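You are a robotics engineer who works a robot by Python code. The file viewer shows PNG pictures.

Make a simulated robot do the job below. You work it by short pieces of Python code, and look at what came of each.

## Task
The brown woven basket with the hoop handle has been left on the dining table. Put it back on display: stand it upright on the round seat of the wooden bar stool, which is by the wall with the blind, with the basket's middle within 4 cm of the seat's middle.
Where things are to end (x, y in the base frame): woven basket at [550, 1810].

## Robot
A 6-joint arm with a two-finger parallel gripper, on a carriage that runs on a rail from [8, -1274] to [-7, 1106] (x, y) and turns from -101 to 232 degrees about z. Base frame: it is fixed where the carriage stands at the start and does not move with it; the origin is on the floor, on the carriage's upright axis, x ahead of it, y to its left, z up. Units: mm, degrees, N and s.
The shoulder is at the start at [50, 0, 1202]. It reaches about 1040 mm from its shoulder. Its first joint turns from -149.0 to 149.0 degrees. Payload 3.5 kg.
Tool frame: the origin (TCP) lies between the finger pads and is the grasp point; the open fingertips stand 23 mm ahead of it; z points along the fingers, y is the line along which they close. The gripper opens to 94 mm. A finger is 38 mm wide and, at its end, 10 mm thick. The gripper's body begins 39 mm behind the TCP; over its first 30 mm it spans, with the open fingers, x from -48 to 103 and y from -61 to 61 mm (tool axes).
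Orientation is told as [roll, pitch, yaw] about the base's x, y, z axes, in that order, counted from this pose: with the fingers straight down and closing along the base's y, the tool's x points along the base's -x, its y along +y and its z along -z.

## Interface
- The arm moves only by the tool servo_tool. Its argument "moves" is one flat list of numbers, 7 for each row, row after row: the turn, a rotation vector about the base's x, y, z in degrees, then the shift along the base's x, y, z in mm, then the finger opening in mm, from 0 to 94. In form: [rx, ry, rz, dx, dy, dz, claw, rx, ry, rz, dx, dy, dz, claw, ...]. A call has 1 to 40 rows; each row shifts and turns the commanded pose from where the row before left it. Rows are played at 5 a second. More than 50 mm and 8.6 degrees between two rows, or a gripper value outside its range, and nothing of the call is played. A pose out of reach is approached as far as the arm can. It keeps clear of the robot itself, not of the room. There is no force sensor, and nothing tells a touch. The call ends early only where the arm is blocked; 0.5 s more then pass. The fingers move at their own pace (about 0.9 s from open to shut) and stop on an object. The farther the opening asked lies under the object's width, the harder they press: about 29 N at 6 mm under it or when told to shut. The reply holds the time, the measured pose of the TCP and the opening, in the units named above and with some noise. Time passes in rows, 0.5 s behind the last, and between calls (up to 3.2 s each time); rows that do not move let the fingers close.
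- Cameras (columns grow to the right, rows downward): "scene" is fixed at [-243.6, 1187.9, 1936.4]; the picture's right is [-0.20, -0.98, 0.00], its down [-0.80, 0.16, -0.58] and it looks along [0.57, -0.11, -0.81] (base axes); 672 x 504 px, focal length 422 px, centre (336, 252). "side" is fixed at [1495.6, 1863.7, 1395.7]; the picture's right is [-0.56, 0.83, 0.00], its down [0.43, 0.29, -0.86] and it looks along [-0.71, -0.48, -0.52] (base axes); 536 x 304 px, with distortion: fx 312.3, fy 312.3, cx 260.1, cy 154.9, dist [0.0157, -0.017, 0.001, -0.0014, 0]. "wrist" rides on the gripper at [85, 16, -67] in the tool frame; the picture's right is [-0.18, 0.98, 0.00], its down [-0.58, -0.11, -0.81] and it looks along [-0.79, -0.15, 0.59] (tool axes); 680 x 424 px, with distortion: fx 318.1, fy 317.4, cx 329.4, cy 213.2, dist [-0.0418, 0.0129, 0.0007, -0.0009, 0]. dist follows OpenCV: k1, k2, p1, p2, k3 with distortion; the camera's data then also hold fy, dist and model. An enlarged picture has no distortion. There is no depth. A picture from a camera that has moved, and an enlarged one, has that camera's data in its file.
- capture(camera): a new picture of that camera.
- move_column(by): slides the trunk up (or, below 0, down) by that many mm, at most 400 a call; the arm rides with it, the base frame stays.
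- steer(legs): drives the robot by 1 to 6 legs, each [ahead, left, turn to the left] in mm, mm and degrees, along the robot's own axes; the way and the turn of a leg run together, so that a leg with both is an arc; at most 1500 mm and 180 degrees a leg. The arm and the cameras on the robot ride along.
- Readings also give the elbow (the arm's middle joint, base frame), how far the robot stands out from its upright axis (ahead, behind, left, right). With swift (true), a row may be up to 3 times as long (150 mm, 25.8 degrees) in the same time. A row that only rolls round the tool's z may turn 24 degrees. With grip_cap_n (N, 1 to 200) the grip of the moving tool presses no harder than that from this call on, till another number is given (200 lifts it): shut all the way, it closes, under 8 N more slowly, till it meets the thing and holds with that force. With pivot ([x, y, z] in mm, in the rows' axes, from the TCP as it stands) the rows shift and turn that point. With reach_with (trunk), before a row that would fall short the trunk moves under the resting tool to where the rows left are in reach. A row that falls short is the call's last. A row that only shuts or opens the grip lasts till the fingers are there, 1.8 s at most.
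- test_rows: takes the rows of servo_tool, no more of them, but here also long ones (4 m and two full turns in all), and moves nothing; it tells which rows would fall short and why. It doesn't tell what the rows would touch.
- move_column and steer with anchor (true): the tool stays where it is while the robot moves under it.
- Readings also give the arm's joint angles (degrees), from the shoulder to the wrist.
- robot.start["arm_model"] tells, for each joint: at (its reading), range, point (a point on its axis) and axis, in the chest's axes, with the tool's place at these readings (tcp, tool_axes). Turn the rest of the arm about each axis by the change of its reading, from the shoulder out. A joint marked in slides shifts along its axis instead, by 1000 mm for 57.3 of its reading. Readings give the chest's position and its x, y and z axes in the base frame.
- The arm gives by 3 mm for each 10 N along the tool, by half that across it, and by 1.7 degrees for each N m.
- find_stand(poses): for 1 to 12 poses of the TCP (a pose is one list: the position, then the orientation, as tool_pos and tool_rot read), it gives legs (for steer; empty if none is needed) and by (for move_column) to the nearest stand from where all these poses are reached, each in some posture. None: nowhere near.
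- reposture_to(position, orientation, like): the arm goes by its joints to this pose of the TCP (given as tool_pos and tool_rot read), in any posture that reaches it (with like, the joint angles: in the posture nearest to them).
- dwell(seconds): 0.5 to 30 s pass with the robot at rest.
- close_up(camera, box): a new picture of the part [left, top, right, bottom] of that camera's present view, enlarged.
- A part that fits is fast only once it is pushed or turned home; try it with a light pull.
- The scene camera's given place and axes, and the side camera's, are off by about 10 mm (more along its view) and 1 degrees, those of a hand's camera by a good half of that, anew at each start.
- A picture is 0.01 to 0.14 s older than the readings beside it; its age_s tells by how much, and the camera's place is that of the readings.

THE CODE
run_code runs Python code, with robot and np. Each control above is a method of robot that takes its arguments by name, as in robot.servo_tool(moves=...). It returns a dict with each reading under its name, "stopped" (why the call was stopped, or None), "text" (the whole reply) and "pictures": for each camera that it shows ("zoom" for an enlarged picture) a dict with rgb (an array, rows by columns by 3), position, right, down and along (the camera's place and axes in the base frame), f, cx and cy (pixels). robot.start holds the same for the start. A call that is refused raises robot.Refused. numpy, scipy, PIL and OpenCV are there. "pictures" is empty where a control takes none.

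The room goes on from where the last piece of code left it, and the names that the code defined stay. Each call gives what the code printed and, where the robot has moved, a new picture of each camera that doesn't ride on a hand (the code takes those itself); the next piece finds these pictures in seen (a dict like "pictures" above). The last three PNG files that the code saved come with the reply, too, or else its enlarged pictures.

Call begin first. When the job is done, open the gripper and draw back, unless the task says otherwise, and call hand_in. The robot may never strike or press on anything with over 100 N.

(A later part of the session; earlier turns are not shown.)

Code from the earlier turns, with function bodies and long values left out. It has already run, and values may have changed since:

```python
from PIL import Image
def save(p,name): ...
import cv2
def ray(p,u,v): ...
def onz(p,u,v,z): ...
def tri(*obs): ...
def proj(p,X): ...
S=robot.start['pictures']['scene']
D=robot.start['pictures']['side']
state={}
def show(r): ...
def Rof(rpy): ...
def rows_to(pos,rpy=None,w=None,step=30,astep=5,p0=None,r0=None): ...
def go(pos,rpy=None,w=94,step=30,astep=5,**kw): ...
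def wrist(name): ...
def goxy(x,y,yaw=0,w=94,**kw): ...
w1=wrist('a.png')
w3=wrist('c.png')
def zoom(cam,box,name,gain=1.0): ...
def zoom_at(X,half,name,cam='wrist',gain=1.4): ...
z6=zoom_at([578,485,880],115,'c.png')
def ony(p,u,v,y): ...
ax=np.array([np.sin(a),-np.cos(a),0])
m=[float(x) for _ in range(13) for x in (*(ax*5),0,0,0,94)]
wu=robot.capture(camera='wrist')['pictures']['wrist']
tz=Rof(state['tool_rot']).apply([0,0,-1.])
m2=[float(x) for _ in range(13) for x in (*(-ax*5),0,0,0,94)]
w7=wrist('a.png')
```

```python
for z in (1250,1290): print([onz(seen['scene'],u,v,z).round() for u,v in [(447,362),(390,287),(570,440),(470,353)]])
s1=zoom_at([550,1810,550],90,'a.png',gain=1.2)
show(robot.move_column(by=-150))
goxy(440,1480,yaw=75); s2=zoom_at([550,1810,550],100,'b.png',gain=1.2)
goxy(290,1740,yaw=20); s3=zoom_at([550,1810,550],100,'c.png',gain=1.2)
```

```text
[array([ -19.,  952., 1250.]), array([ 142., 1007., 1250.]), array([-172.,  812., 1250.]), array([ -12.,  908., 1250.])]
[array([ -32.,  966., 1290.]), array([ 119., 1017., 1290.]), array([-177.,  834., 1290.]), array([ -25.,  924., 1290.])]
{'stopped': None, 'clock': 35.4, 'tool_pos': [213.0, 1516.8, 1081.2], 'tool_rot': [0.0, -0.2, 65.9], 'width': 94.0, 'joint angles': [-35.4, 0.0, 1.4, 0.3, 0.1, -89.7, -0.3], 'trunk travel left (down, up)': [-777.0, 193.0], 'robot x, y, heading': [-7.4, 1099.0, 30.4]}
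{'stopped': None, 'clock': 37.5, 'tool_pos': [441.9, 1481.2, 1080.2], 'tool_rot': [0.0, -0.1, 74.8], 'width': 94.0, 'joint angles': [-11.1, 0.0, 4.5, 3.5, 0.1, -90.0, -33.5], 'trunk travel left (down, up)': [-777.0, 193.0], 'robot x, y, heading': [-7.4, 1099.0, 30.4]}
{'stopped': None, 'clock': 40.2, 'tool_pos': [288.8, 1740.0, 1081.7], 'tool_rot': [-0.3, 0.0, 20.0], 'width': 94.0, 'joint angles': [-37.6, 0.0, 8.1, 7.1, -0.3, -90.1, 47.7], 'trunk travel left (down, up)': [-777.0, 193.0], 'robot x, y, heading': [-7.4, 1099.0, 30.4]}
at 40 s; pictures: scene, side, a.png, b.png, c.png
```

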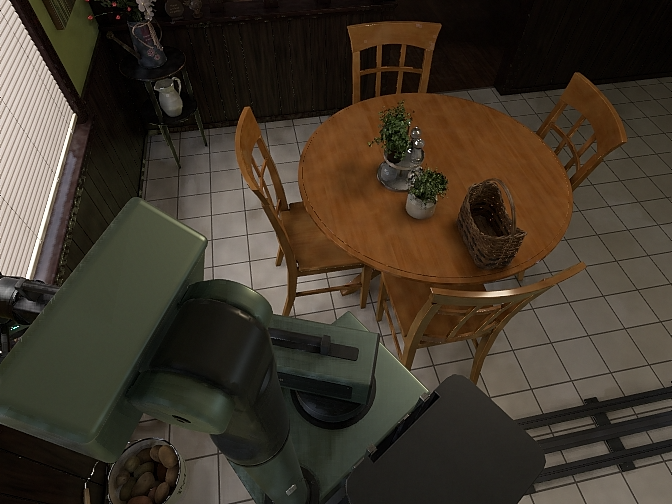

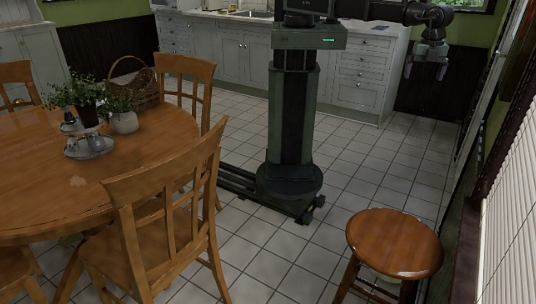

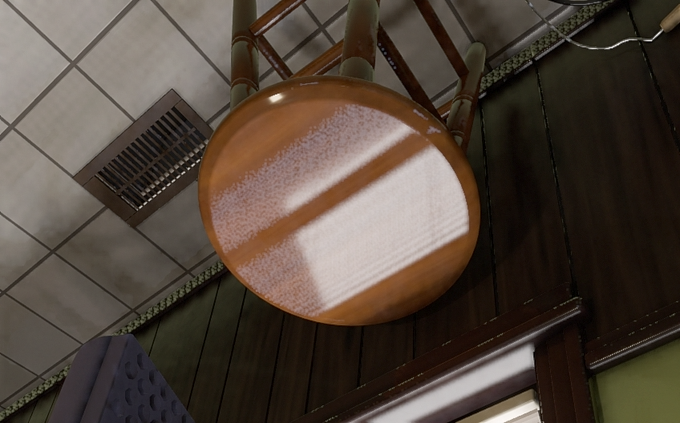

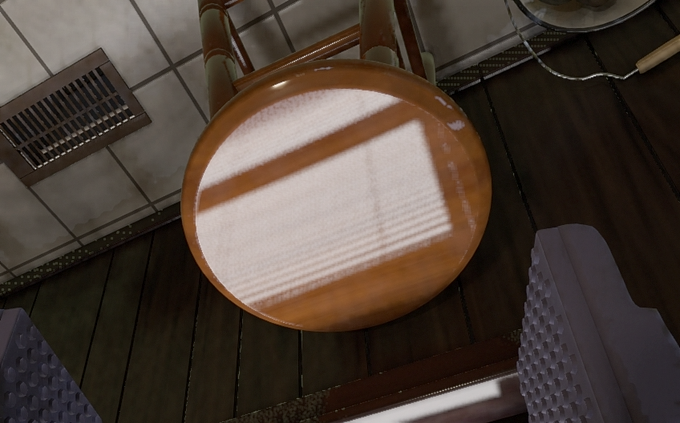

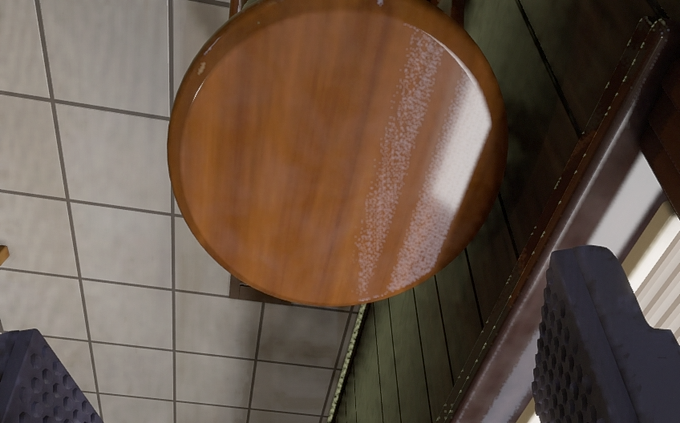

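```python
from scipy.optimize import least_squares
outer=[(s1,[(198,190),(206,152),(232,110),(280,82),(335,75),(400,93),(450,133),(480,205),(466,265),(420,311),(350,325),(280,309),(225,265)]),
(s2,[(181,205),(192,155),(230,100),(280,69),(340,59),(410,73),(465,115),(492,190),(475,250),(420,308),(335,332),(260,317),(200,268)]),
(s3,[(167,145),(175,95),(205,42),(240,12),(440,10),(485,58),(507,135),(490,212),(430,280),(335,307),(250,286),(190,228)])]
inner=[(s1,[(469,220),(462,185),(440,152),(408,124),(356,104),(212,210),(225,255),(260,292),(310,313)]),
(s2,[(197,212),(203,178),(225,140),(260,111),(305,94),(345,89),(398,99),(205,258),(240,300)]),
(s3,[(492,125),(478,85),(450,50),(408,25),(193,100),(203,80)])]
def fit(sets):
    def res(q):
        return [np.linalg.norm(onz(p,u,v,q[2])[:2]-q[:2])-q[3] for p,pts in sets for u,v in pts]
    r=least_squares(res,[550,1810,550,150]); return r.x.round(1), np.std(r.fun).round(2)
print(fit(outer)); print(fit(inner))
print('mark',tri((s1,433,130),(s2,456,125)), tri((s1,308,84),(s2,323,69),(s3,201,68)))
print('sill corner',tri((s1,582,303),(s3,662,22)))
```

```text
(array([ 551.7, 1807.7,  557.9,  163.7]), np.float64(1.87))
(array([ 548.3, 1806.8,  575. ,  146.8]), np.float64(2.17))
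mark (array([ 412.7, 1797.7,  505.7]), [5.3, 5.3]) (array([ 497.7, 1676.8,  514.5]), [7.4, 10.5, 8.7])
sill corner (array([ 335. , 1965.8,  695.4]), [0.4, 0.4])
at 40 s; pictures: none, as the robot has not moved
```

```python
show(robot.move_column(by=150))
goxy(330,1440,yaw=30)
show(robot.steer(legs=[[0,0,-30.4]]))
goxy(430,1200,yaw=0); c1=wrist('a.png')
goxy(430,1000,yaw=0); c2=wrist('b.png')
goxy(330,800,yaw=0); c3=wrist('c.png')
```

```text
{'stopped': None, 'clock': 42.4, 'tool_pos': [288.0, 1740.2, 1230.8], 'tool_rot': [-0.1, 0.0, 20.3], 'width': 94.0, 'joint angles': [-37.5, 0.0, 8.0, 7.1, -0.2, -90.1, 47.4], 'trunk travel left (down, up)': [-927.0, 43.0], 'robot x, y, heading': [-7.4, 1099.0, 30.4]}
{'stopped': None, 'clock': 45.0, 'tool_pos': [331.4, 1439.7, 1230.2], 'tool_rot': [0.2, 0.3, 30.1], 'width': 94.0, 'joint angles': [-16.5, 0.0, 1.3, 0.5, 0.3, -90.2, 16.6], 'trunk travel left (down, up)': [-927.0, 43.0], 'robot x, y, heading': [-7.4, 1099.0, 30.4]}
{'stopped': None, 'clock': 46.7, 'tool_pos': [456.9, 1219.3, 1230.7], 'tool_rot': [0.2, 0.3, -0.6], 'width': 94.0, 'joint angles': [-16.5, 0.0, 1.3, 0.5, 0.3, -90.2, 16.7], 'trunk travel left (down, up)': [-927.0, 43.0], 'robot x, y, heading': [-6.9, 1103.7, -0.3]}
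{'stopped': None, 'clock': 47.6, 'tool_pos': [435.9, 1207.3, 1230.8], 'tool_rot': [0.1, 0.2, 0.0], 'width': 94.0, 'joint angles': [-15.3, 0.0, 0.3, 0.1, 0.2, -90.2, 15.0], 'trunk travel left (down, up)': [-927.0, 43.0], 'robot x, y, heading': [-6.9, 1103.7, -0.2]}
{'stopped': None, 'clock': 48.0, 'tool_pos': [437.7, 1196.2, 1230.5], 'tool_rot': [0.2, 0.3, 0.0], 'width': 94.0, 'joint angles': [-13.9, 0.0, 0.3, 0.1, 0.2, -90.2, 13.6], 'trunk travel left (down, up)': [-927.0, 43.0], 'robot x, y, heading': [-6.9, 1103.7, -0.3]}
{'stopped': None, 'clock': 48.7, 'tool_pos': [440.0, 1193.8, 1229.6], 'tool_rot': [0.1, 0.3, 0.0], 'width': 94.0, 'joint angles': [-13.5, 0.0, 0.3, 0.1, 0.2, -90.2, 13.2], 'trunk travel left (down, up)': [-927.0, 43.0], 'robot x, y, heading': [-6.9, 1103.7, -0.3]}
at 49 s; pictures: scene, side, a.png, b.png, c.png
```

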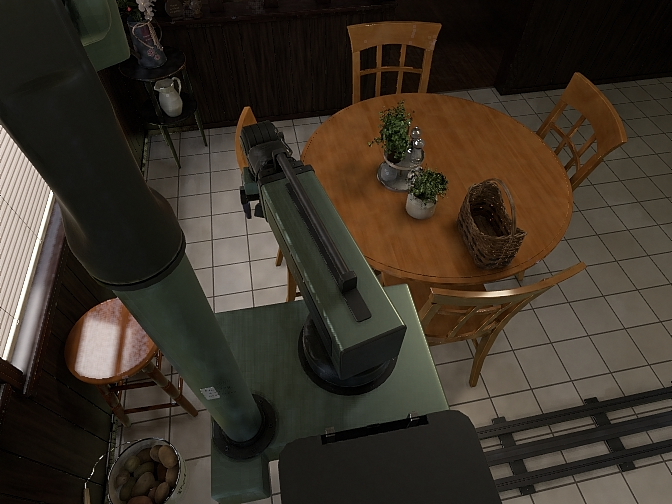

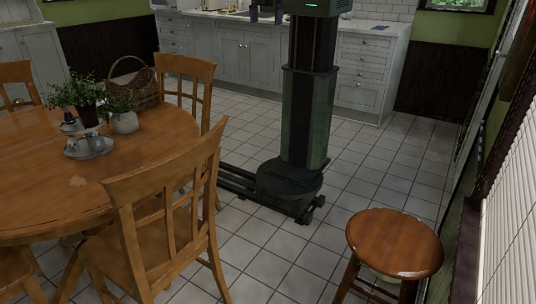

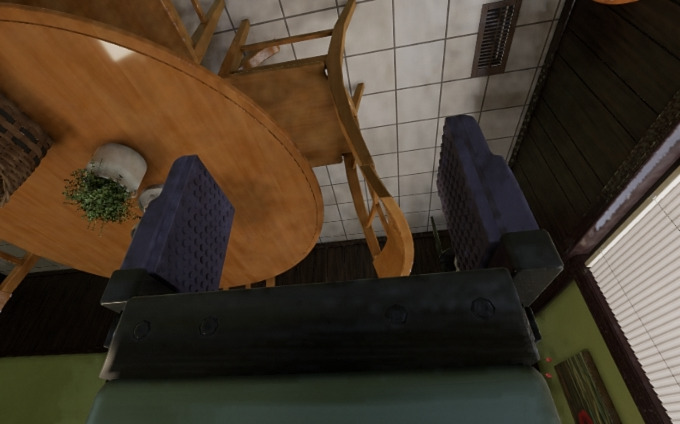

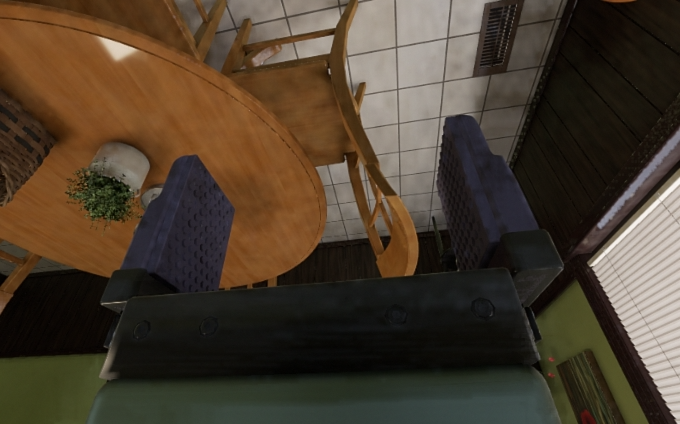

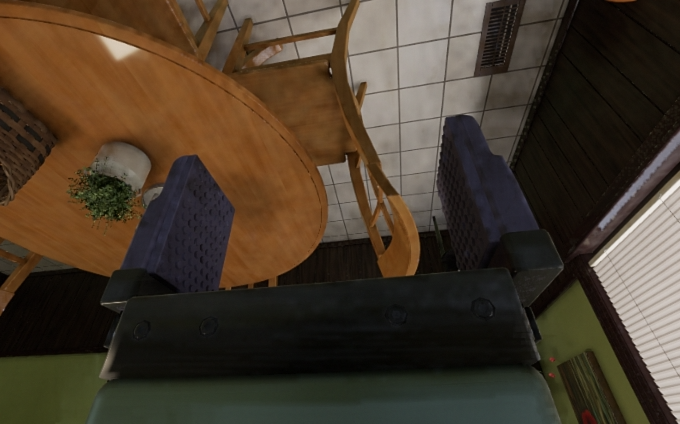

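```python
print('chair2 near top', tri((w7,441,256),(D,228,116)))
print('chair2 near top (scene)', tri((w7,441,256),(S,253,190)))
print('small plant foliage', tri((w3,378,172),(w7,150,132),(c1,100,195),(w1,525,145)))
print('small plant top', tri((S,430,175),(D,118,92)))
print('tall plant top', tri((S,397,108),(D,75,72)))
print('chair1 top corner', tri((z6,637,72),(S,584,263),(D,154,52)))
goxy(480,1230,yaw=0)
show(robot.steer(legs=[[0,-1050,0]]))
```

```text
chair2 near top (array([ 762.2, 1245.4,  972.3]), [0.3, 0.3])
chair2 near top (scene) (array([ 764.2, 1260.4,  953.8]), [14.3, 14.3])
small plant foliage (array([752.2, 654.3, 879.9]), [10.3, 6.9, 8.4, 13.9])
small plant top (array([751.4, 649. , 920.3]), [18.5, 18.5])
tall plant top (array([ 943.5,  732.2, 1066.4]), [16.9, 16.9])
chair1 top corner (array([314.3, 348.4, 948.7]), [33.2, 30.9, 30.3])
{'stopped': None, 'clock': 49.5, 'tool_pos': [476.6, 1228.7, 1230.5], 'tool_rot': [0.0, 0.3, -0.1], 'width': 94.0, 'joint angles': [-16.8, 0.0, 1.6, 1.5, 0.1, -90.3, 16.5], 'trunk travel left (down, up)': [-927.0, 43.0], 'robot x, y, heading': [-6.9, 1103.7, -0.3]}
{'stopped': None, 'clock': 55.1, 'tool_pos': [483.8, 186.5, 1231.3], 'tool_rot': [0.1, 0.2, 0.0], 'width': 94.0, 'joint angles': [-16.7, 0.0, 1.6, 1.5, 0.2, -90.2, 16.4], 'trunk travel left (down, up)': [-927.0, 43.0], 'robot x, y, heading': [-0.8, 55.1, -0.4]}
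at 55 s; pictures: scene, side
```

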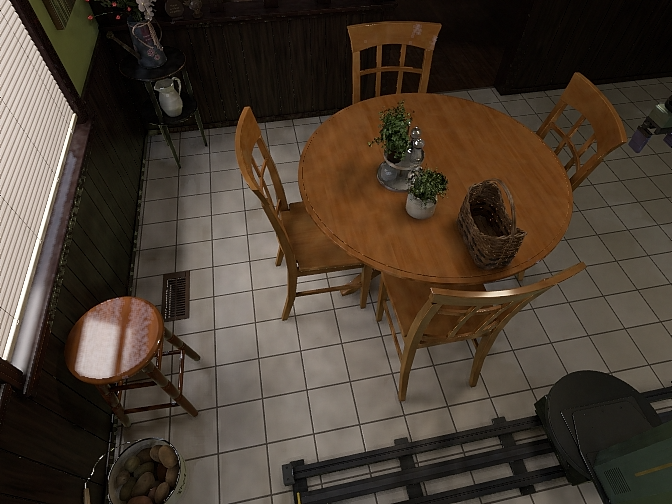

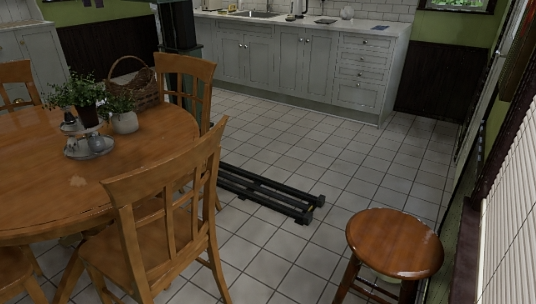

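```python
goxy(579,486,yaw=0.4,w=70)
show(robot.move_column(by=-150))
g1=wrist('a.png')
print(proj(g1,[579,486,1020]))
zb=zoom('side',[80,10,200,130],'b.png',1.4)
za=zoom('scene',[430,120,590,280],'c.png',1.4)
```

```text
{'stopped': None, 'clock': 57.7, 'tool_pos': [579.9, 485.6, 1230.3], 'tool_rot': [-0.2, 0.3, 0.5], 'width': 69.8, 'joint angles': [-39.2, 0.0, 8.2, 8.0, 0.0, -90.4, 38.4], 'trunk travel left (down, up)': [-927.0, 43.0], 'robot x, y, heading': [-0.8, 54.8, -0.4]}
{'stopped': None, 'clock': 59.9, 'tool_pos': [579.2, 485.7, 1081.4], 'tool_rot': [-0.1, 0.3, 0.5], 'width': 69.8, 'joint angles': [-39.2, 0.0, 8.2, 8.0, 0.1, -90.3, 38.4], 'trunk travel left (down, up)': [-777.0, 193.0], 'robot x, y, heading': [-0.8, 54.8, -0.4]}
[331.61926114 101.31065233]
at 60 s; pictures: scene, side, a.png, b.png, c.png
```

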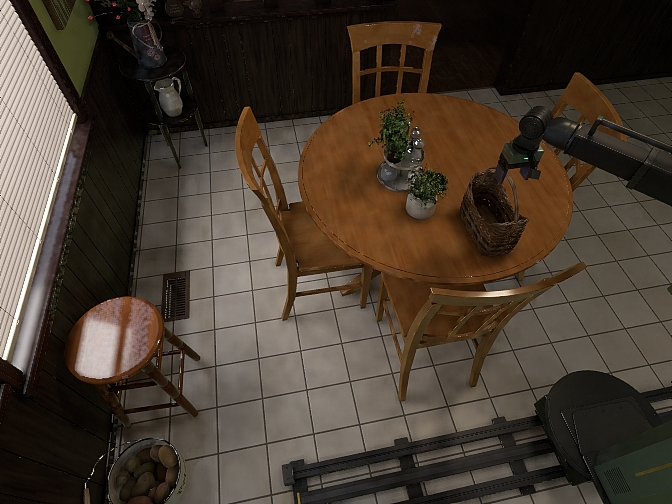

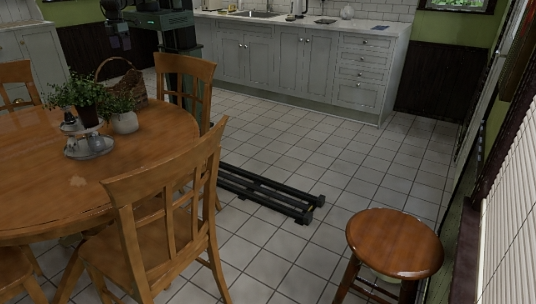

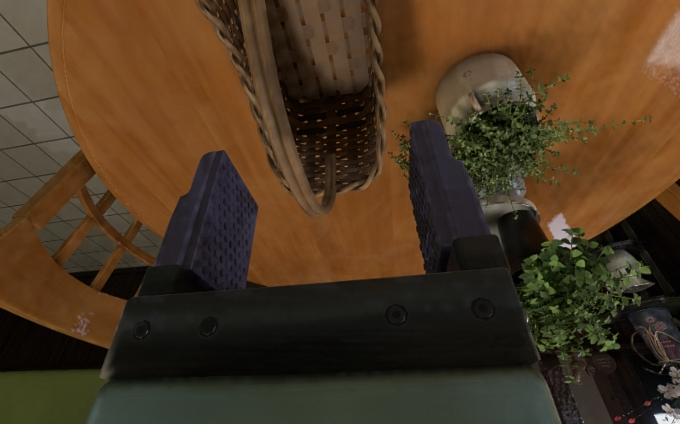

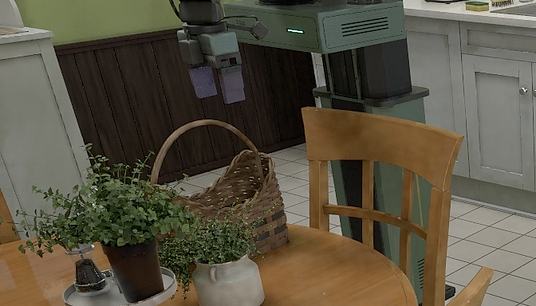

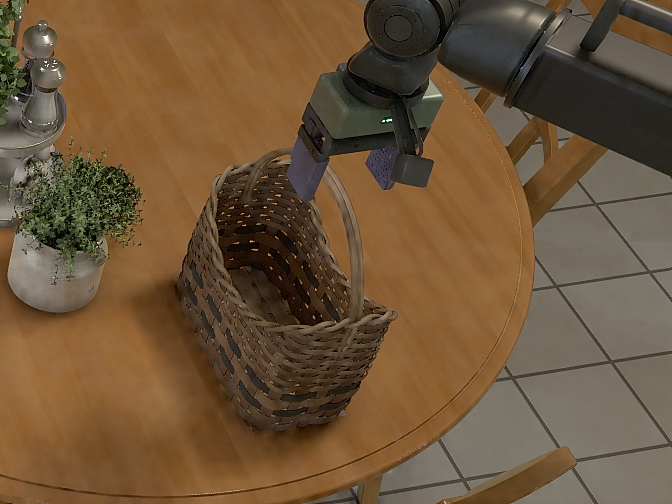

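```python
show(robot.dwell(seconds=2))
g2=robot.capture(camera='wrist')['pictures']['wrist']
print('diff',np.abs(g2['rgb'][:220,190:400].astype(float)-g1['rgb'][:220,190:400]).mean())
show(robot.move_column(by=100))
goxy(400,620); y3=zoom_at([610,470,900],125,'c.png')
goxy(400,450); y2=zoom_at([610,470,900],125,'b.png')
goxy(620,230,yaw=90,astep=8); y4=zoom_at([620,470,880],125,'a.png')
```

```text
{'stopped': None, 'clock': 61.9, 'tool_pos': [579.2, 485.7, 1081.4], 'tool_rot': [-0.1, 0.3, 0.5], 'width': 69.8, 'joint angles': [-39.2, 0.0, 8.2, 8.0, 0.1, -90.3, 38.4], 'trunk travel left (down, up)': [-777.0, 193.0], 'robot x, y, heading': [-0.8, 54.8, -0.4]}
diff 17.484148629148628
{'stopped': None, 'clock': 63.4, 'tool_pos': [579.0, 484.4, 1182.2], 'tool_rot': [-0.1, 0.3, 0.5], 'width': 69.8, 'joint angles': [-39.2, 0.0, 8.2, 8.0, 0.1, -90.3, 38.4], 'trunk travel left (down, up)': [-877.0, 93.0], 'robot x, y, heading': [-0.8, 54.8, -0.4]}
{'stopped': None, 'clock': 65.4, 'tool_pos': [401.0, 620.2, 1180.5], 'tool_rot': [0.0, -0.1, 0.0], 'width': 94.0, 'joint angles': [-58.4, 0.0, 7.6, 7.5, -0.1, -90.0, 58.1], 'trunk travel left (down, up)': [-877.0, 93.0], 'robot x, y, heading': [-0.8, 54.8, -0.4]}
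{'stopped': None, 'clock': 67.1, 'tool_pos': [400.2, 451.2, 1179.9], 'tool_rot': [0.1, 0.0, 0.1], 'width': 94.0, 'joint angles': [-48.5, 0.0, 3.7, 3.6, 0.1, -89.9, 48.2], 'trunk travel left (down, up)': [-877.0, 93.0], 'robot x, y, heading': [-0.8, 54.8, -0.4]}
{'stopped': None, 'clock': 69.9, 'tool_pos': [619.7, 229.8, 1180.8], 'tool_rot': [0.2, -0.4, 89.7], 'width': 94.0, 'joint angles': [-17.0, 0.0, 5.7, 5.5, 0.5, -90.0, -73.1], 'trunk travel left (down, up)': [-877.0, 93.0], 'robot x, y, heading': [-0.8, 54.8, -0.4]}
at 70 s; pictures: scene, side, c.png, b.png, a.png
```

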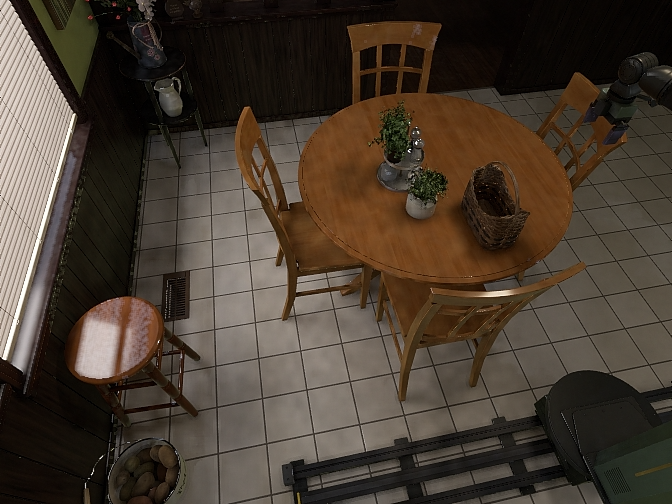

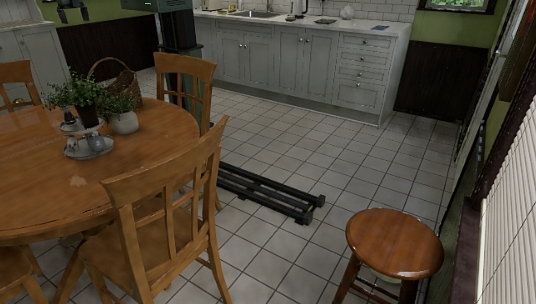

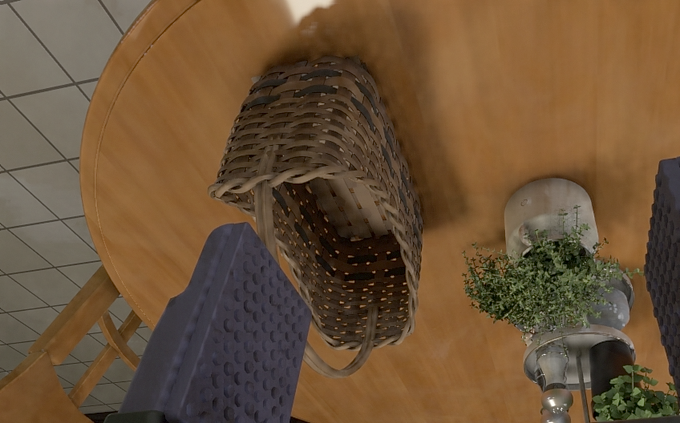

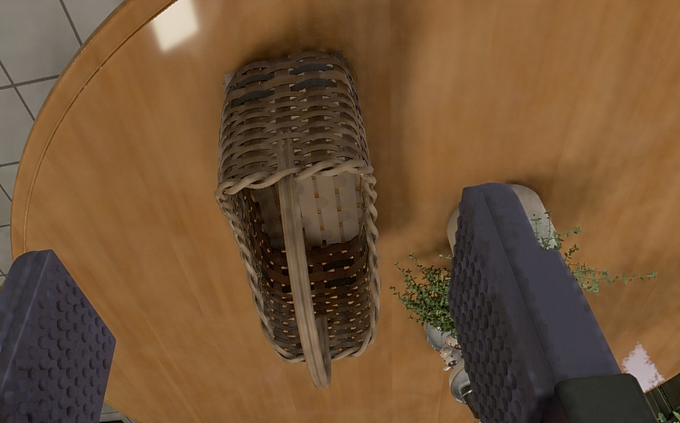

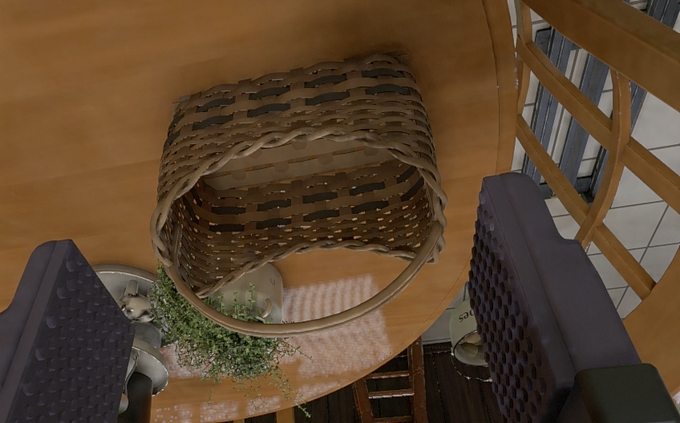

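```python
A=tri((y3,262,187),(y2,287,178)); print('near end at rim',A)
B=tri((y3,272,147),(y2,284,140)); print('near end low',B)
C=tri((y3,373,305),(y2,322,317)); print('far end low',C)
o2,da=ray(y2,288,185); _,db=ray(y2,322,385); n=np.cross(da,db); n/=np.linalg.norm(n); print(n)
for u,v in [(166,268),(190,300),(225,322),(265,331),(305,328),(345,317),(385,295),(415,265),(436,232)]:
    o,d=ray(y4,u,v); t=(o2-o)@n/(d@n); print((o+t*d).round(1))
print('base',onz(y4,403,54,750).round(),onz(y4,174,100,750).round())
def shift(a,b,box):
    l,t,r,bt=box
    f=lambda p: cv2.cvtColor(p['rgb'],cv2.COLOR_RGB2GRAY)[t:bt,l:r].astype(np.float32)
    A,B=f(a),f(b); return cv2.phaseCorrelate(A,B,cv2.createHanningWindow(A.shape[::-1],cv2.CV_32F))
q1=zoom('scene',[430,130,590,280],'a.png',1.4)
robot.dwell(seconds=4)
q2=zoom('scene',[430,130,590,280],'b.png',1.4)
print(shift(q1,q2,(160,100,400,420)))
```

```text
near end at rim (array([539.4, 437.9, 936.8]), [1.2, 1.2])
near end low (array([536.9, 436.9, 892.5]), [0.4, 0.4])
far end low (array([762.9, 442.3, 880.9]), [0.4, 0.4])
[-0.01556095 -0.99651341  0.08196884]
[762.1 435.4 949.7]
[738.6 438.6 984.9]
[ 709.2  441.1 1008.9]
[ 678.6  442.5 1020.6]
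[ 649.1  443.1 1021.6]
[ 619.9  443.1 1015.9]
[ 589.8  442.3 1000.8]
[565.1 440.7 976.9]
[545.2 438.6 947.8]
base [544. 400. 750.] [770. 403. 750.]
((0.0026116799753168607, 0.004523380614472217), 0.9964540098980069)
at 74 s; pictures: scene, side, a.png, b.png
```

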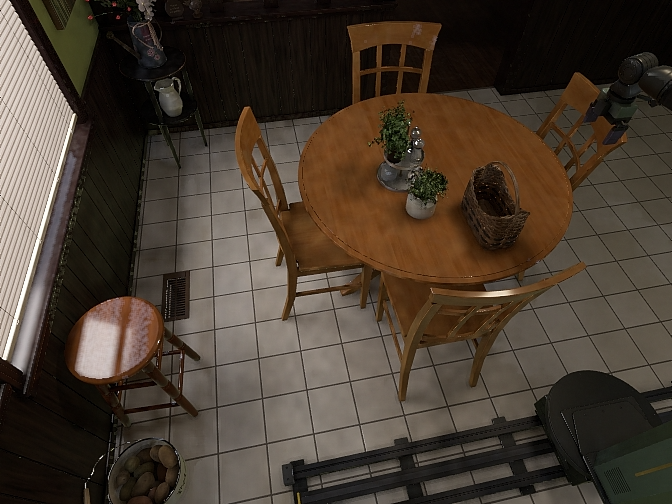

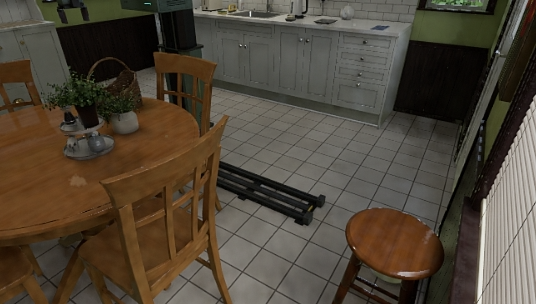

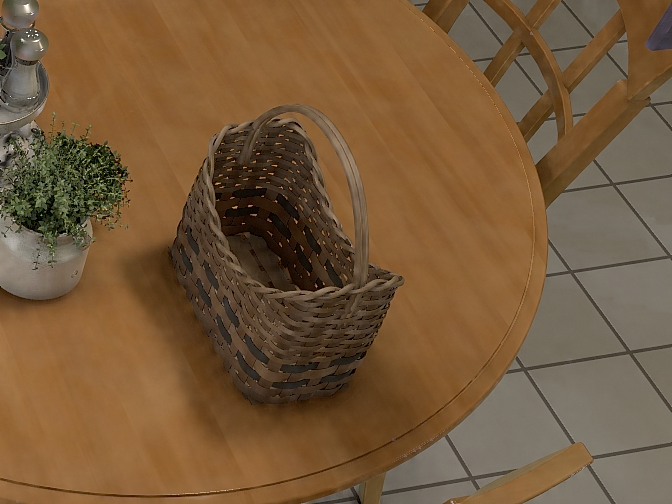

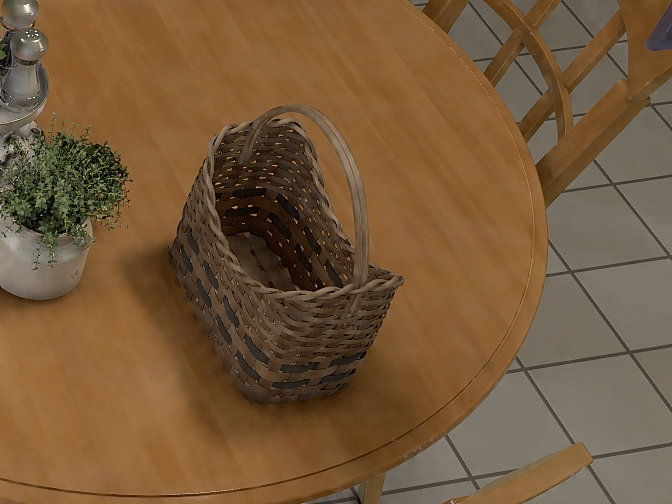

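```python
goxy(655,441,yaw=0.8,w=70,astep=8)
show(robot.move_column(by=-100))
robot.dwell(seconds=1.5)
g1=robot.capture(camera='wrist')['pictures']['wrist']
im=g1['rgb'].copy()
for X in [[655,441,1021],[620,440.5,1016],[590,440,1001],[709,442,1009],[739,442,985],[763,442,881]]:
    u,v=proj(g1,X); cv2.circle(im,(int(u),int(v)),2,(0,255,0),-1)
Image.fromarray(im).save('a.png')
zb=zoom('side',[60,10,180,130],'b.png',1.4)
```

```text
{'stopped': None, 'clock': 76.7, 'tool_pos': [654.7, 440.8, 1181.8], 'tool_rot': [-0.4, 0.2, 0.9], 'width': 69.8, 'joint angles': [-32.7, 0.0, 9.2, 9.0, -0.2, -90.4, 31.6], 'trunk travel left (down, up)': [-877.0, 93.0], 'robot x, y, heading': [-0.8, 54.8, -0.4]}
{'stopped': None, 'clock': 78.3, 'tool_pos': [653.9, 441.6, 1080.1], 'tool_rot': [-0.4, 0.2, 1.0], 'width': 69.8, 'joint angles': [-32.7, 0.0, 9.1, 9.0, -0.2, -90.4, 31.5], 'trunk travel left (down, up)': [-777.0, 193.0], 'robot x, y, heading': [-0.8, 54.8, -0.4]}
at 80 s; pictures: scene, side, a.png, b.png
```

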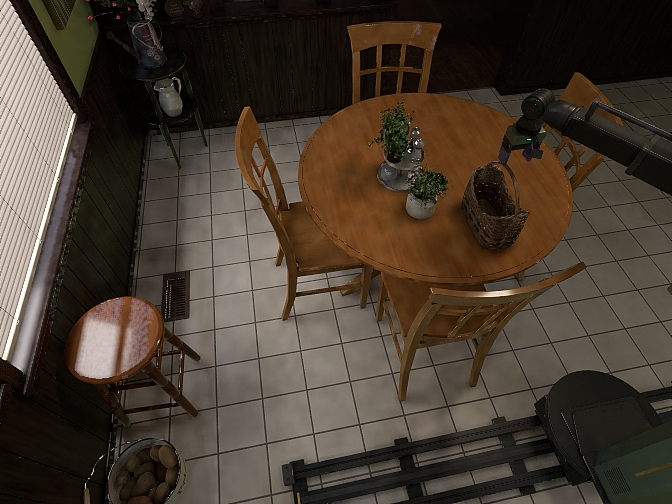

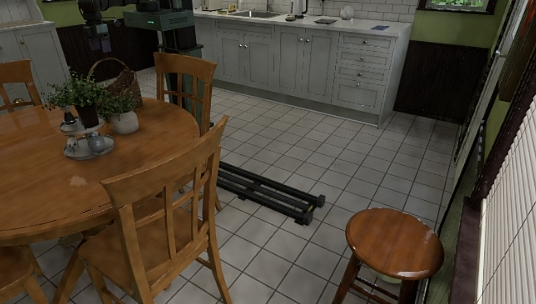

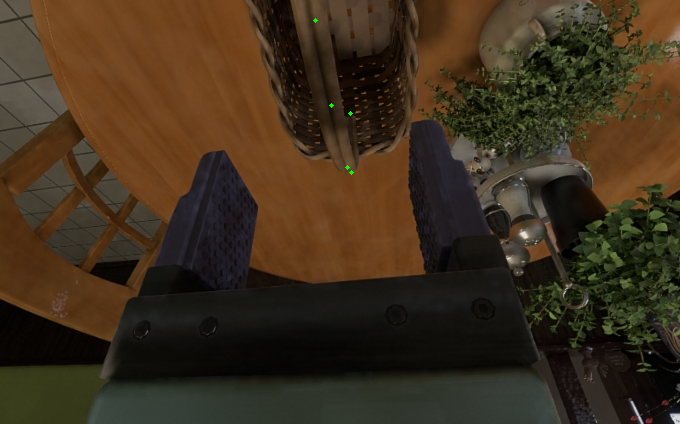

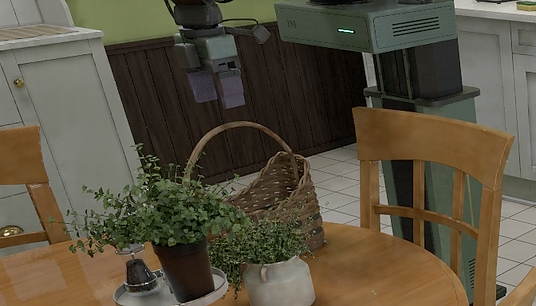

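```python
show(robot.move_column(by=-64))
g1=wrist('a.png')
zb=zoom('side',[75,30,155,110],'b.png',1.4)
za=zoom('scene',[450,120,570,240],'c.png',1.4)
```

```text
{'stopped': None, 'clock': 81.0, 'tool_pos': [654.4, 441.9, 1017.7], 'tool_rot': [-0.4, 0.2, 1.0], 'width': 69.8, 'joint angles': [-32.7, 0.0, 9.1, 9.0, -0.2, -90.4, 31.4], 'trunk travel left (down, up)': [-713.0, 257.0], 'robot x, y, heading': [-0.8, 54.8, -0.4]}
at 81 s; pictures: scene, side, a.png, b.png, c.png
```

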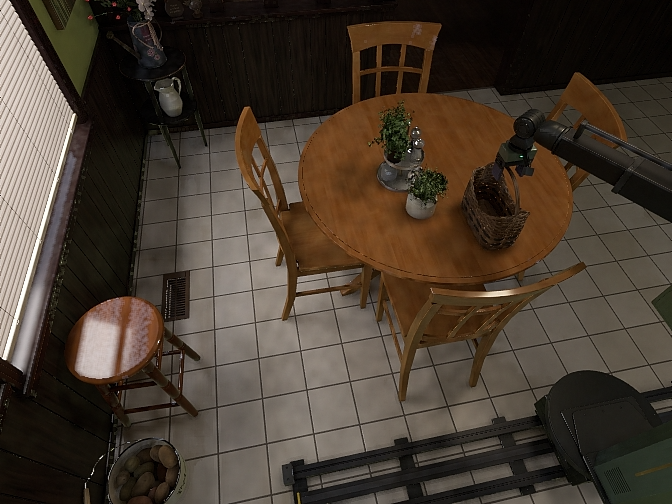

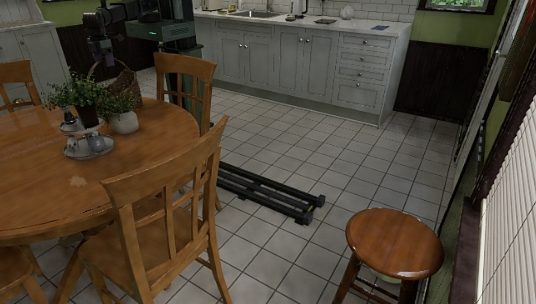

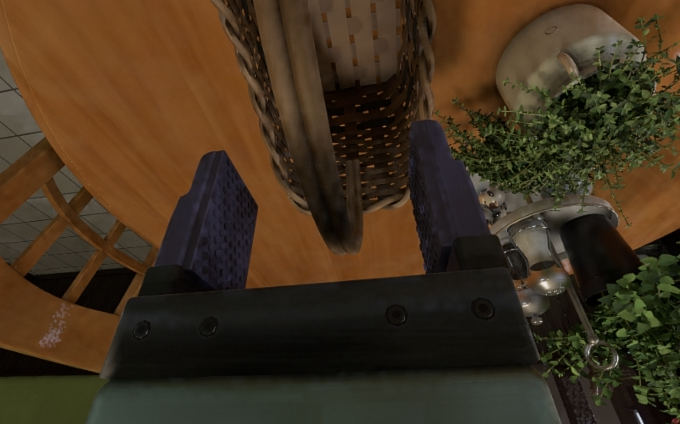

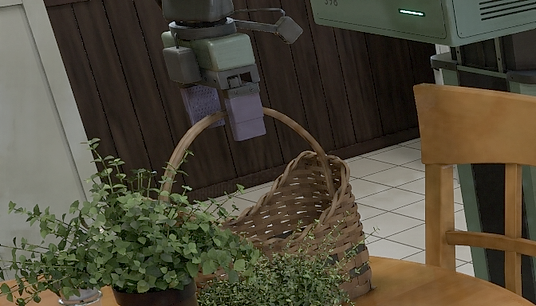

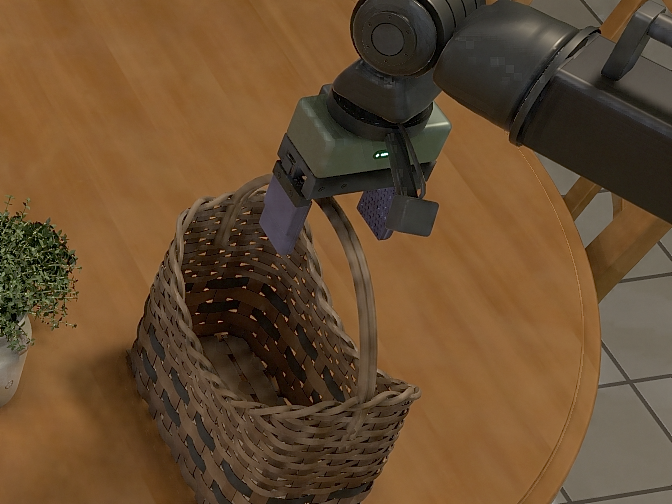

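```python
show(robot.servo_tool(moves=[0,0,0,0,0,0,45, 0,0,0,0,0,0,28, 0,0,0,0,0,0,0, 0,0,0,0,0,0,0]))
h0=robot.capture(camera='wrist')['pictures']['wrist']; save(h0,'a.png'); grasp=dict(state)
show(robot.move_column(by=30))
robot.dwell(seconds=1)
h1=wrist('b.png')
zb=zoom('side',[70,25,170,125],'c.png',1.4)
```

```text
{'stopped': None, 'clock': 82.8, 'tool_pos': [654.6, 442.0, 1017.6], 'tool_rot': [-0.4, 0.2, 1.0], 'width': 9.2, 'joint angles': [-32.8, 0.0, 9.1, 9.0, -0.2, -90.4, 31.4], 'trunk travel left (down, up)': [-713.0, 257.0], 'robot x, y, heading': [-0.8, 54.8, -0.4]}
{'stopped': None, 'clock': 83.8, 'tool_pos': [653.2, 441.4, 1046.6], 'tool_rot': [-0.4, 0.2, 1.0], 'width': 9.2, 'joint angles': [-32.7, 0.0, 9.2, 9.0, -0.2, -90.4, 31.5], 'trunk travel left (down, up)': [-743.0, 227.0], 'robot x, y, heading': [-0.8, 54.8, -0.4]}
at 85 s; pictures: scene, side, a.png, b.png, c.png
```

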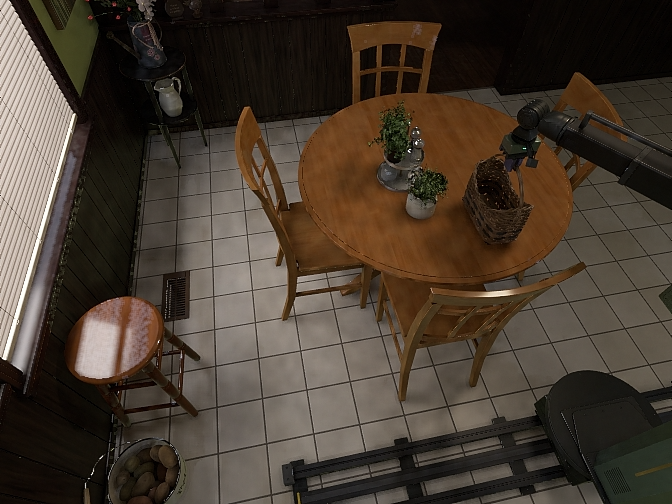

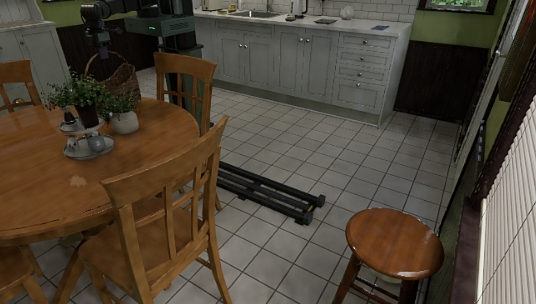

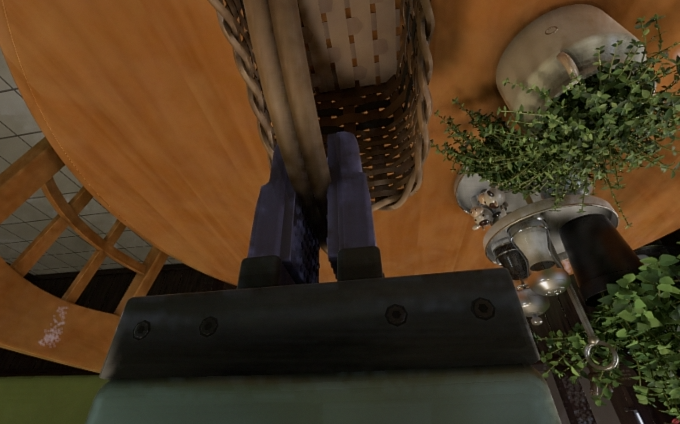

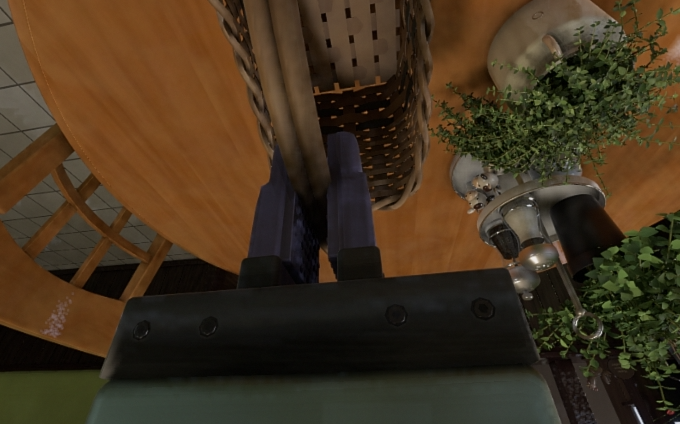

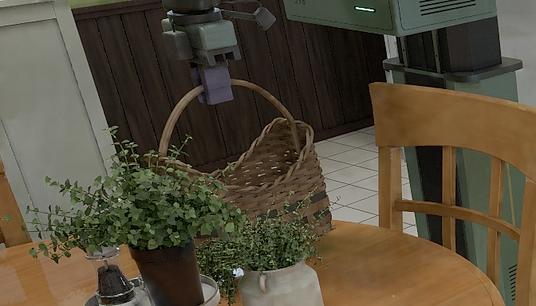

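```python
show(robot.move_column(by=220))
goxy(525,442,yaw=1.0,w=0,step=12)
robot.dwell(seconds=0.5)
h2=wrist('a.png')
print(shift(h1,h2,(320,10,430,130)))
zb=zoom('side',[60,0,260,130],'b.png',1.4)
```

```text
{'stopped': None, 'clock': 87.6, 'tool_pos': [654.1, 440.7, 1267.8], 'tool_rot': [-0.4, 0.2, 1.0], 'width': 9.2, 'joint angles': [-32.7, 0.0, 9.2, 9.0, -0.2, -90.4, 31.4], 'trunk travel left (down, up)': [-963.0, 7.0], 'robot x, y, heading': [-0.8, 54.8, -0.4]}
{'stopped': None, 'clock': 90.3, 'tool_pos': [525.8, 441.3, 1266.3], 'tool_rot': [0.2, 0.1, 0.8], 'width': 9.2, 'joint angles': [-39.2, 0.0, 6.1, 6.0, 0.1, -90.0, 38.0], 'trunk travel left (down, up)': [-963.0, 7.0], 'robot x, y, heading': [-0.8, 54.8, -0.4]}
((0.025205362156938804, 0.12084019053270367), 0.4844114873144362)
at 91 s; pictures: scene, side, a.png, b.png
```

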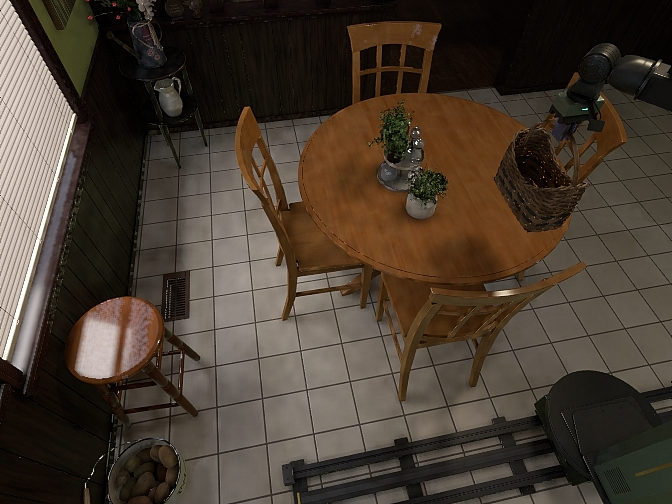

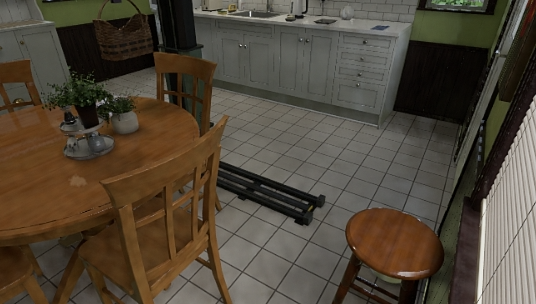

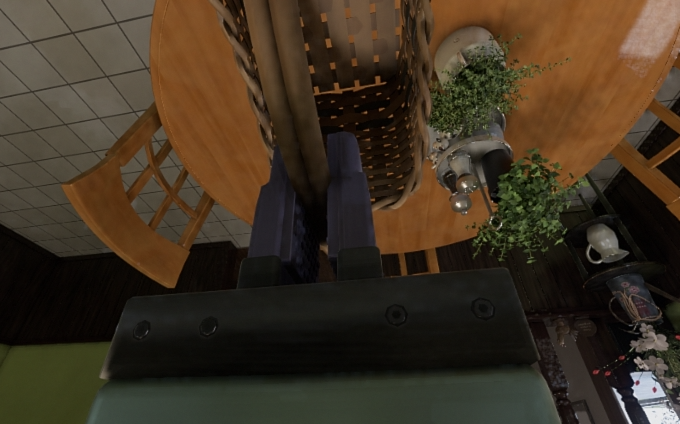

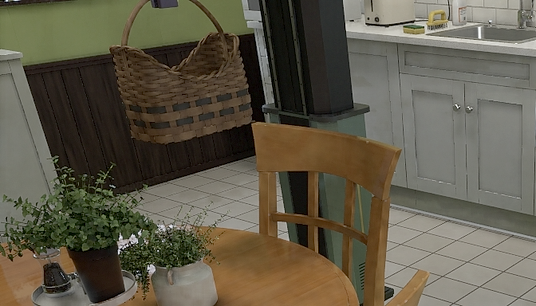

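```python
show(robot.steer(legs=[[-7,600,0]]))
h3=wrist('a.png')
print(shift(h1,h3,(320,10,430,130)))
```

```text
{'stopped': None, 'clock': 94.2, 'tool_pos': [522.8, 1035.1, 1266.7], 'tool_rot': [0.1, 0.0, 1.1], 'width': 9.2, 'joint angles': [-39.2, 0.0, 6.1, 6.0, 0.1, -90.0, 38.0], 'trunk travel left (down, up)': [-964.0, 6.0], 'robot x, y, heading': [-4.6, 649.8, -0.4]}
((-0.12419727244663648, 0.16271402098946197), 0.34007955206765067)
at 94 s; pictures: scene, side, a.png
```

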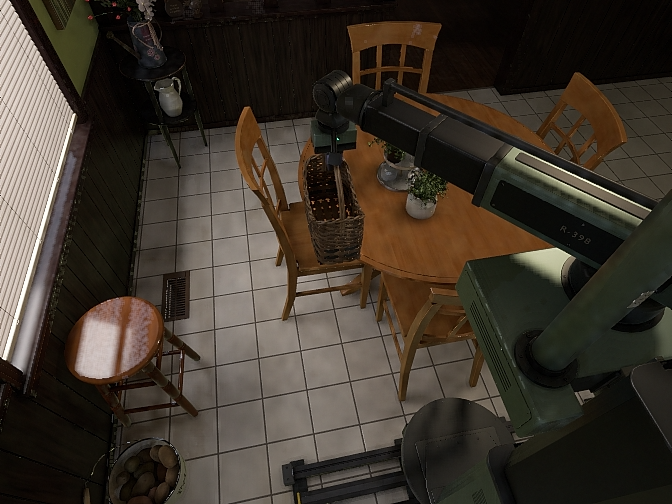

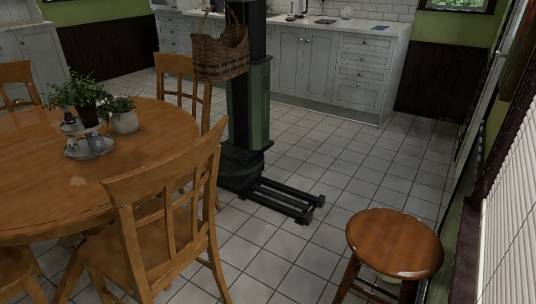

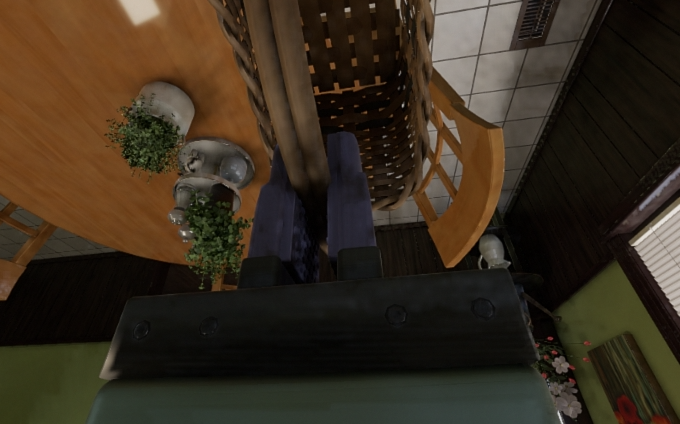

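```python
show(robot.move_column(by=-36))
show(robot.steer(legs=[[-5,450,0]]))
show(robot.steer(legs=[[0,0,20]]))
print(robot.test_rows(moves=rows_to([550,1808,state['tool_pos'][2]],[0,0,0],0,step=12))['text'])
h3=wrist('a.png')
print(shift(h1,h3,(320,10,430,130)))
```

```text
{'stopped': None, 'clock': 95.1, 'tool_pos': [521.0, 1036.5, 1230.6], 'tool_rot': [0.1, 0.1, 1.1], 'width': 9.2, 'joint angles': [-39.2, 0.0, 6.1, 6.0, 0.1, -90.0, 38.0], 'trunk travel left (down, up)': [-928.0, 42.0], 'robot x, y, heading': [-4.6, 650.3, -0.4]}
{'stopped': None, 'clock': 98.0, 'tool_pos': [519.1, 1483.3, 1231.2], 'tool_rot': [0.1, 0.0, 1.1], 'width': 9.2, 'joint angles': [-39.2, 0.0, 6.1, 6.0, 0.1, -90.0, 37.9], 'trunk travel left (down, up)': [-928.0, 42.0], 'robot x, y, heading': [-10.4, 1097.8, -0.1]}
{'stopped': None, 'clock': 99.6, 'tool_pos': [355.7, 1638.6, 1230.3], 'tool_rot': [0.2, 0.0, 20.9], 'width': 9.2, 'joint angles': [-39.2, 0.0, 6.1, 6.0, 0.1, -90.0, 37.9], 'trunk travel left (down, up)': [-928.0, 42.0], 'robot x, y, heading': [-5.6, 1098.9, 19.7]}
every row is in reach
((1.0284000301666296, -0.03644527545662868), 0.1466096035639445)
at 100 s; pictures: scene, side, a.png
```

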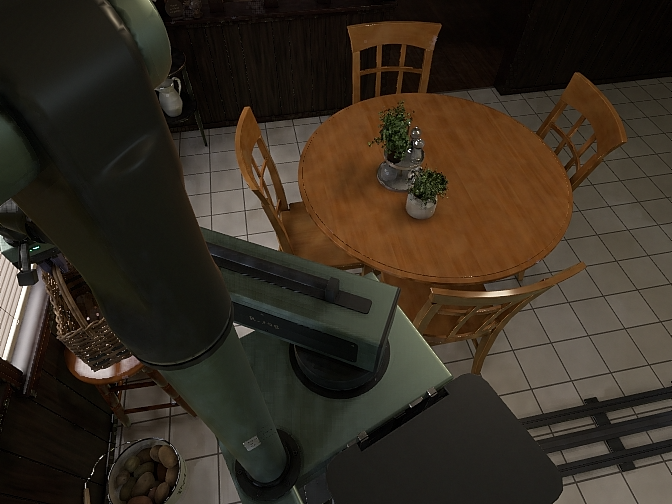

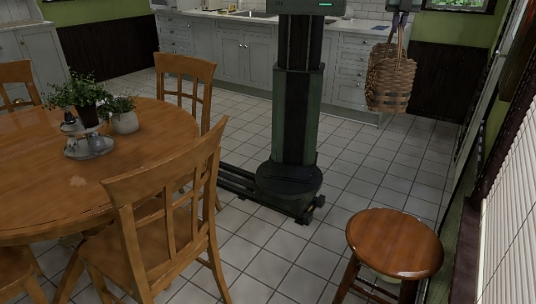

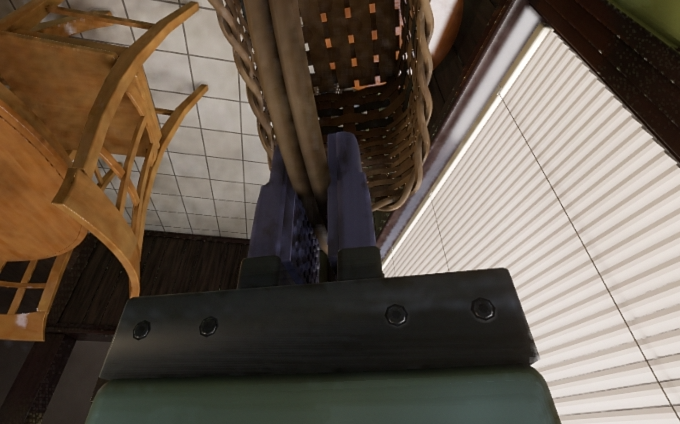

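```python
goxy(550,1808,yaw=0,w=0,step=12,astep=2)
show(robot.move_column(by=-200))
show(robot.move_column(by=-130))
robot.dwell(seconds=0.5)
h4=wrist('a.png')
zb=zoom('side',[300,110,500,300],'b.png',1.4)
za=zoom('scene',[20,240,220,400],'c.png',1.4)
```

```text
{'stopped': None, 'clock': 104.5, 'tool_pos': [548.3, 1809.1, 1232.2], 'tool_rot': [-0.1, 0.1, 0.4], 'width': 9.2, 'joint angles': [-34.0, 0.0, 13.3, 13.2, 0.1, -90.1, 53.5], 'trunk travel left (down, up)': [-928.0, 42.0], 'robot x, y, heading': [-5.6, 1098.9, 19.7]}
{'stopped': None, 'clock': 107.0, 'tool_pos': [548.6, 1809.4, 1030.7], 'tool_rot': [-0.1, 0.1, 0.4], 'width': 9.2, 'joint angles': [-34.0, 0.0, 13.3, 13.2, 0.1, -90.1, 53.5], 'trunk travel left (down, up)': [-728.0, 242.0], 'robot x, y, heading': [-5.6, 1098.9, 19.7]}
{'stopped': None, 'clock': 109.1, 'tool_pos': [548.0, 1809.4, 901.5], 'tool_rot': [-0.1, 0.1, 0.4], 'width': 9.2, 'joint angles': [-33.9, 0.0, 13.3, 13.2, 0.1, -90.1, 53.5], 'trunk travel left (down, up)': [-598.0, 372.0], 'robot x, y, heading': [-5.6, 1098.9, 19.7]}
at 110 s; pictures: scene, side, a.png, b.png, c.png
```

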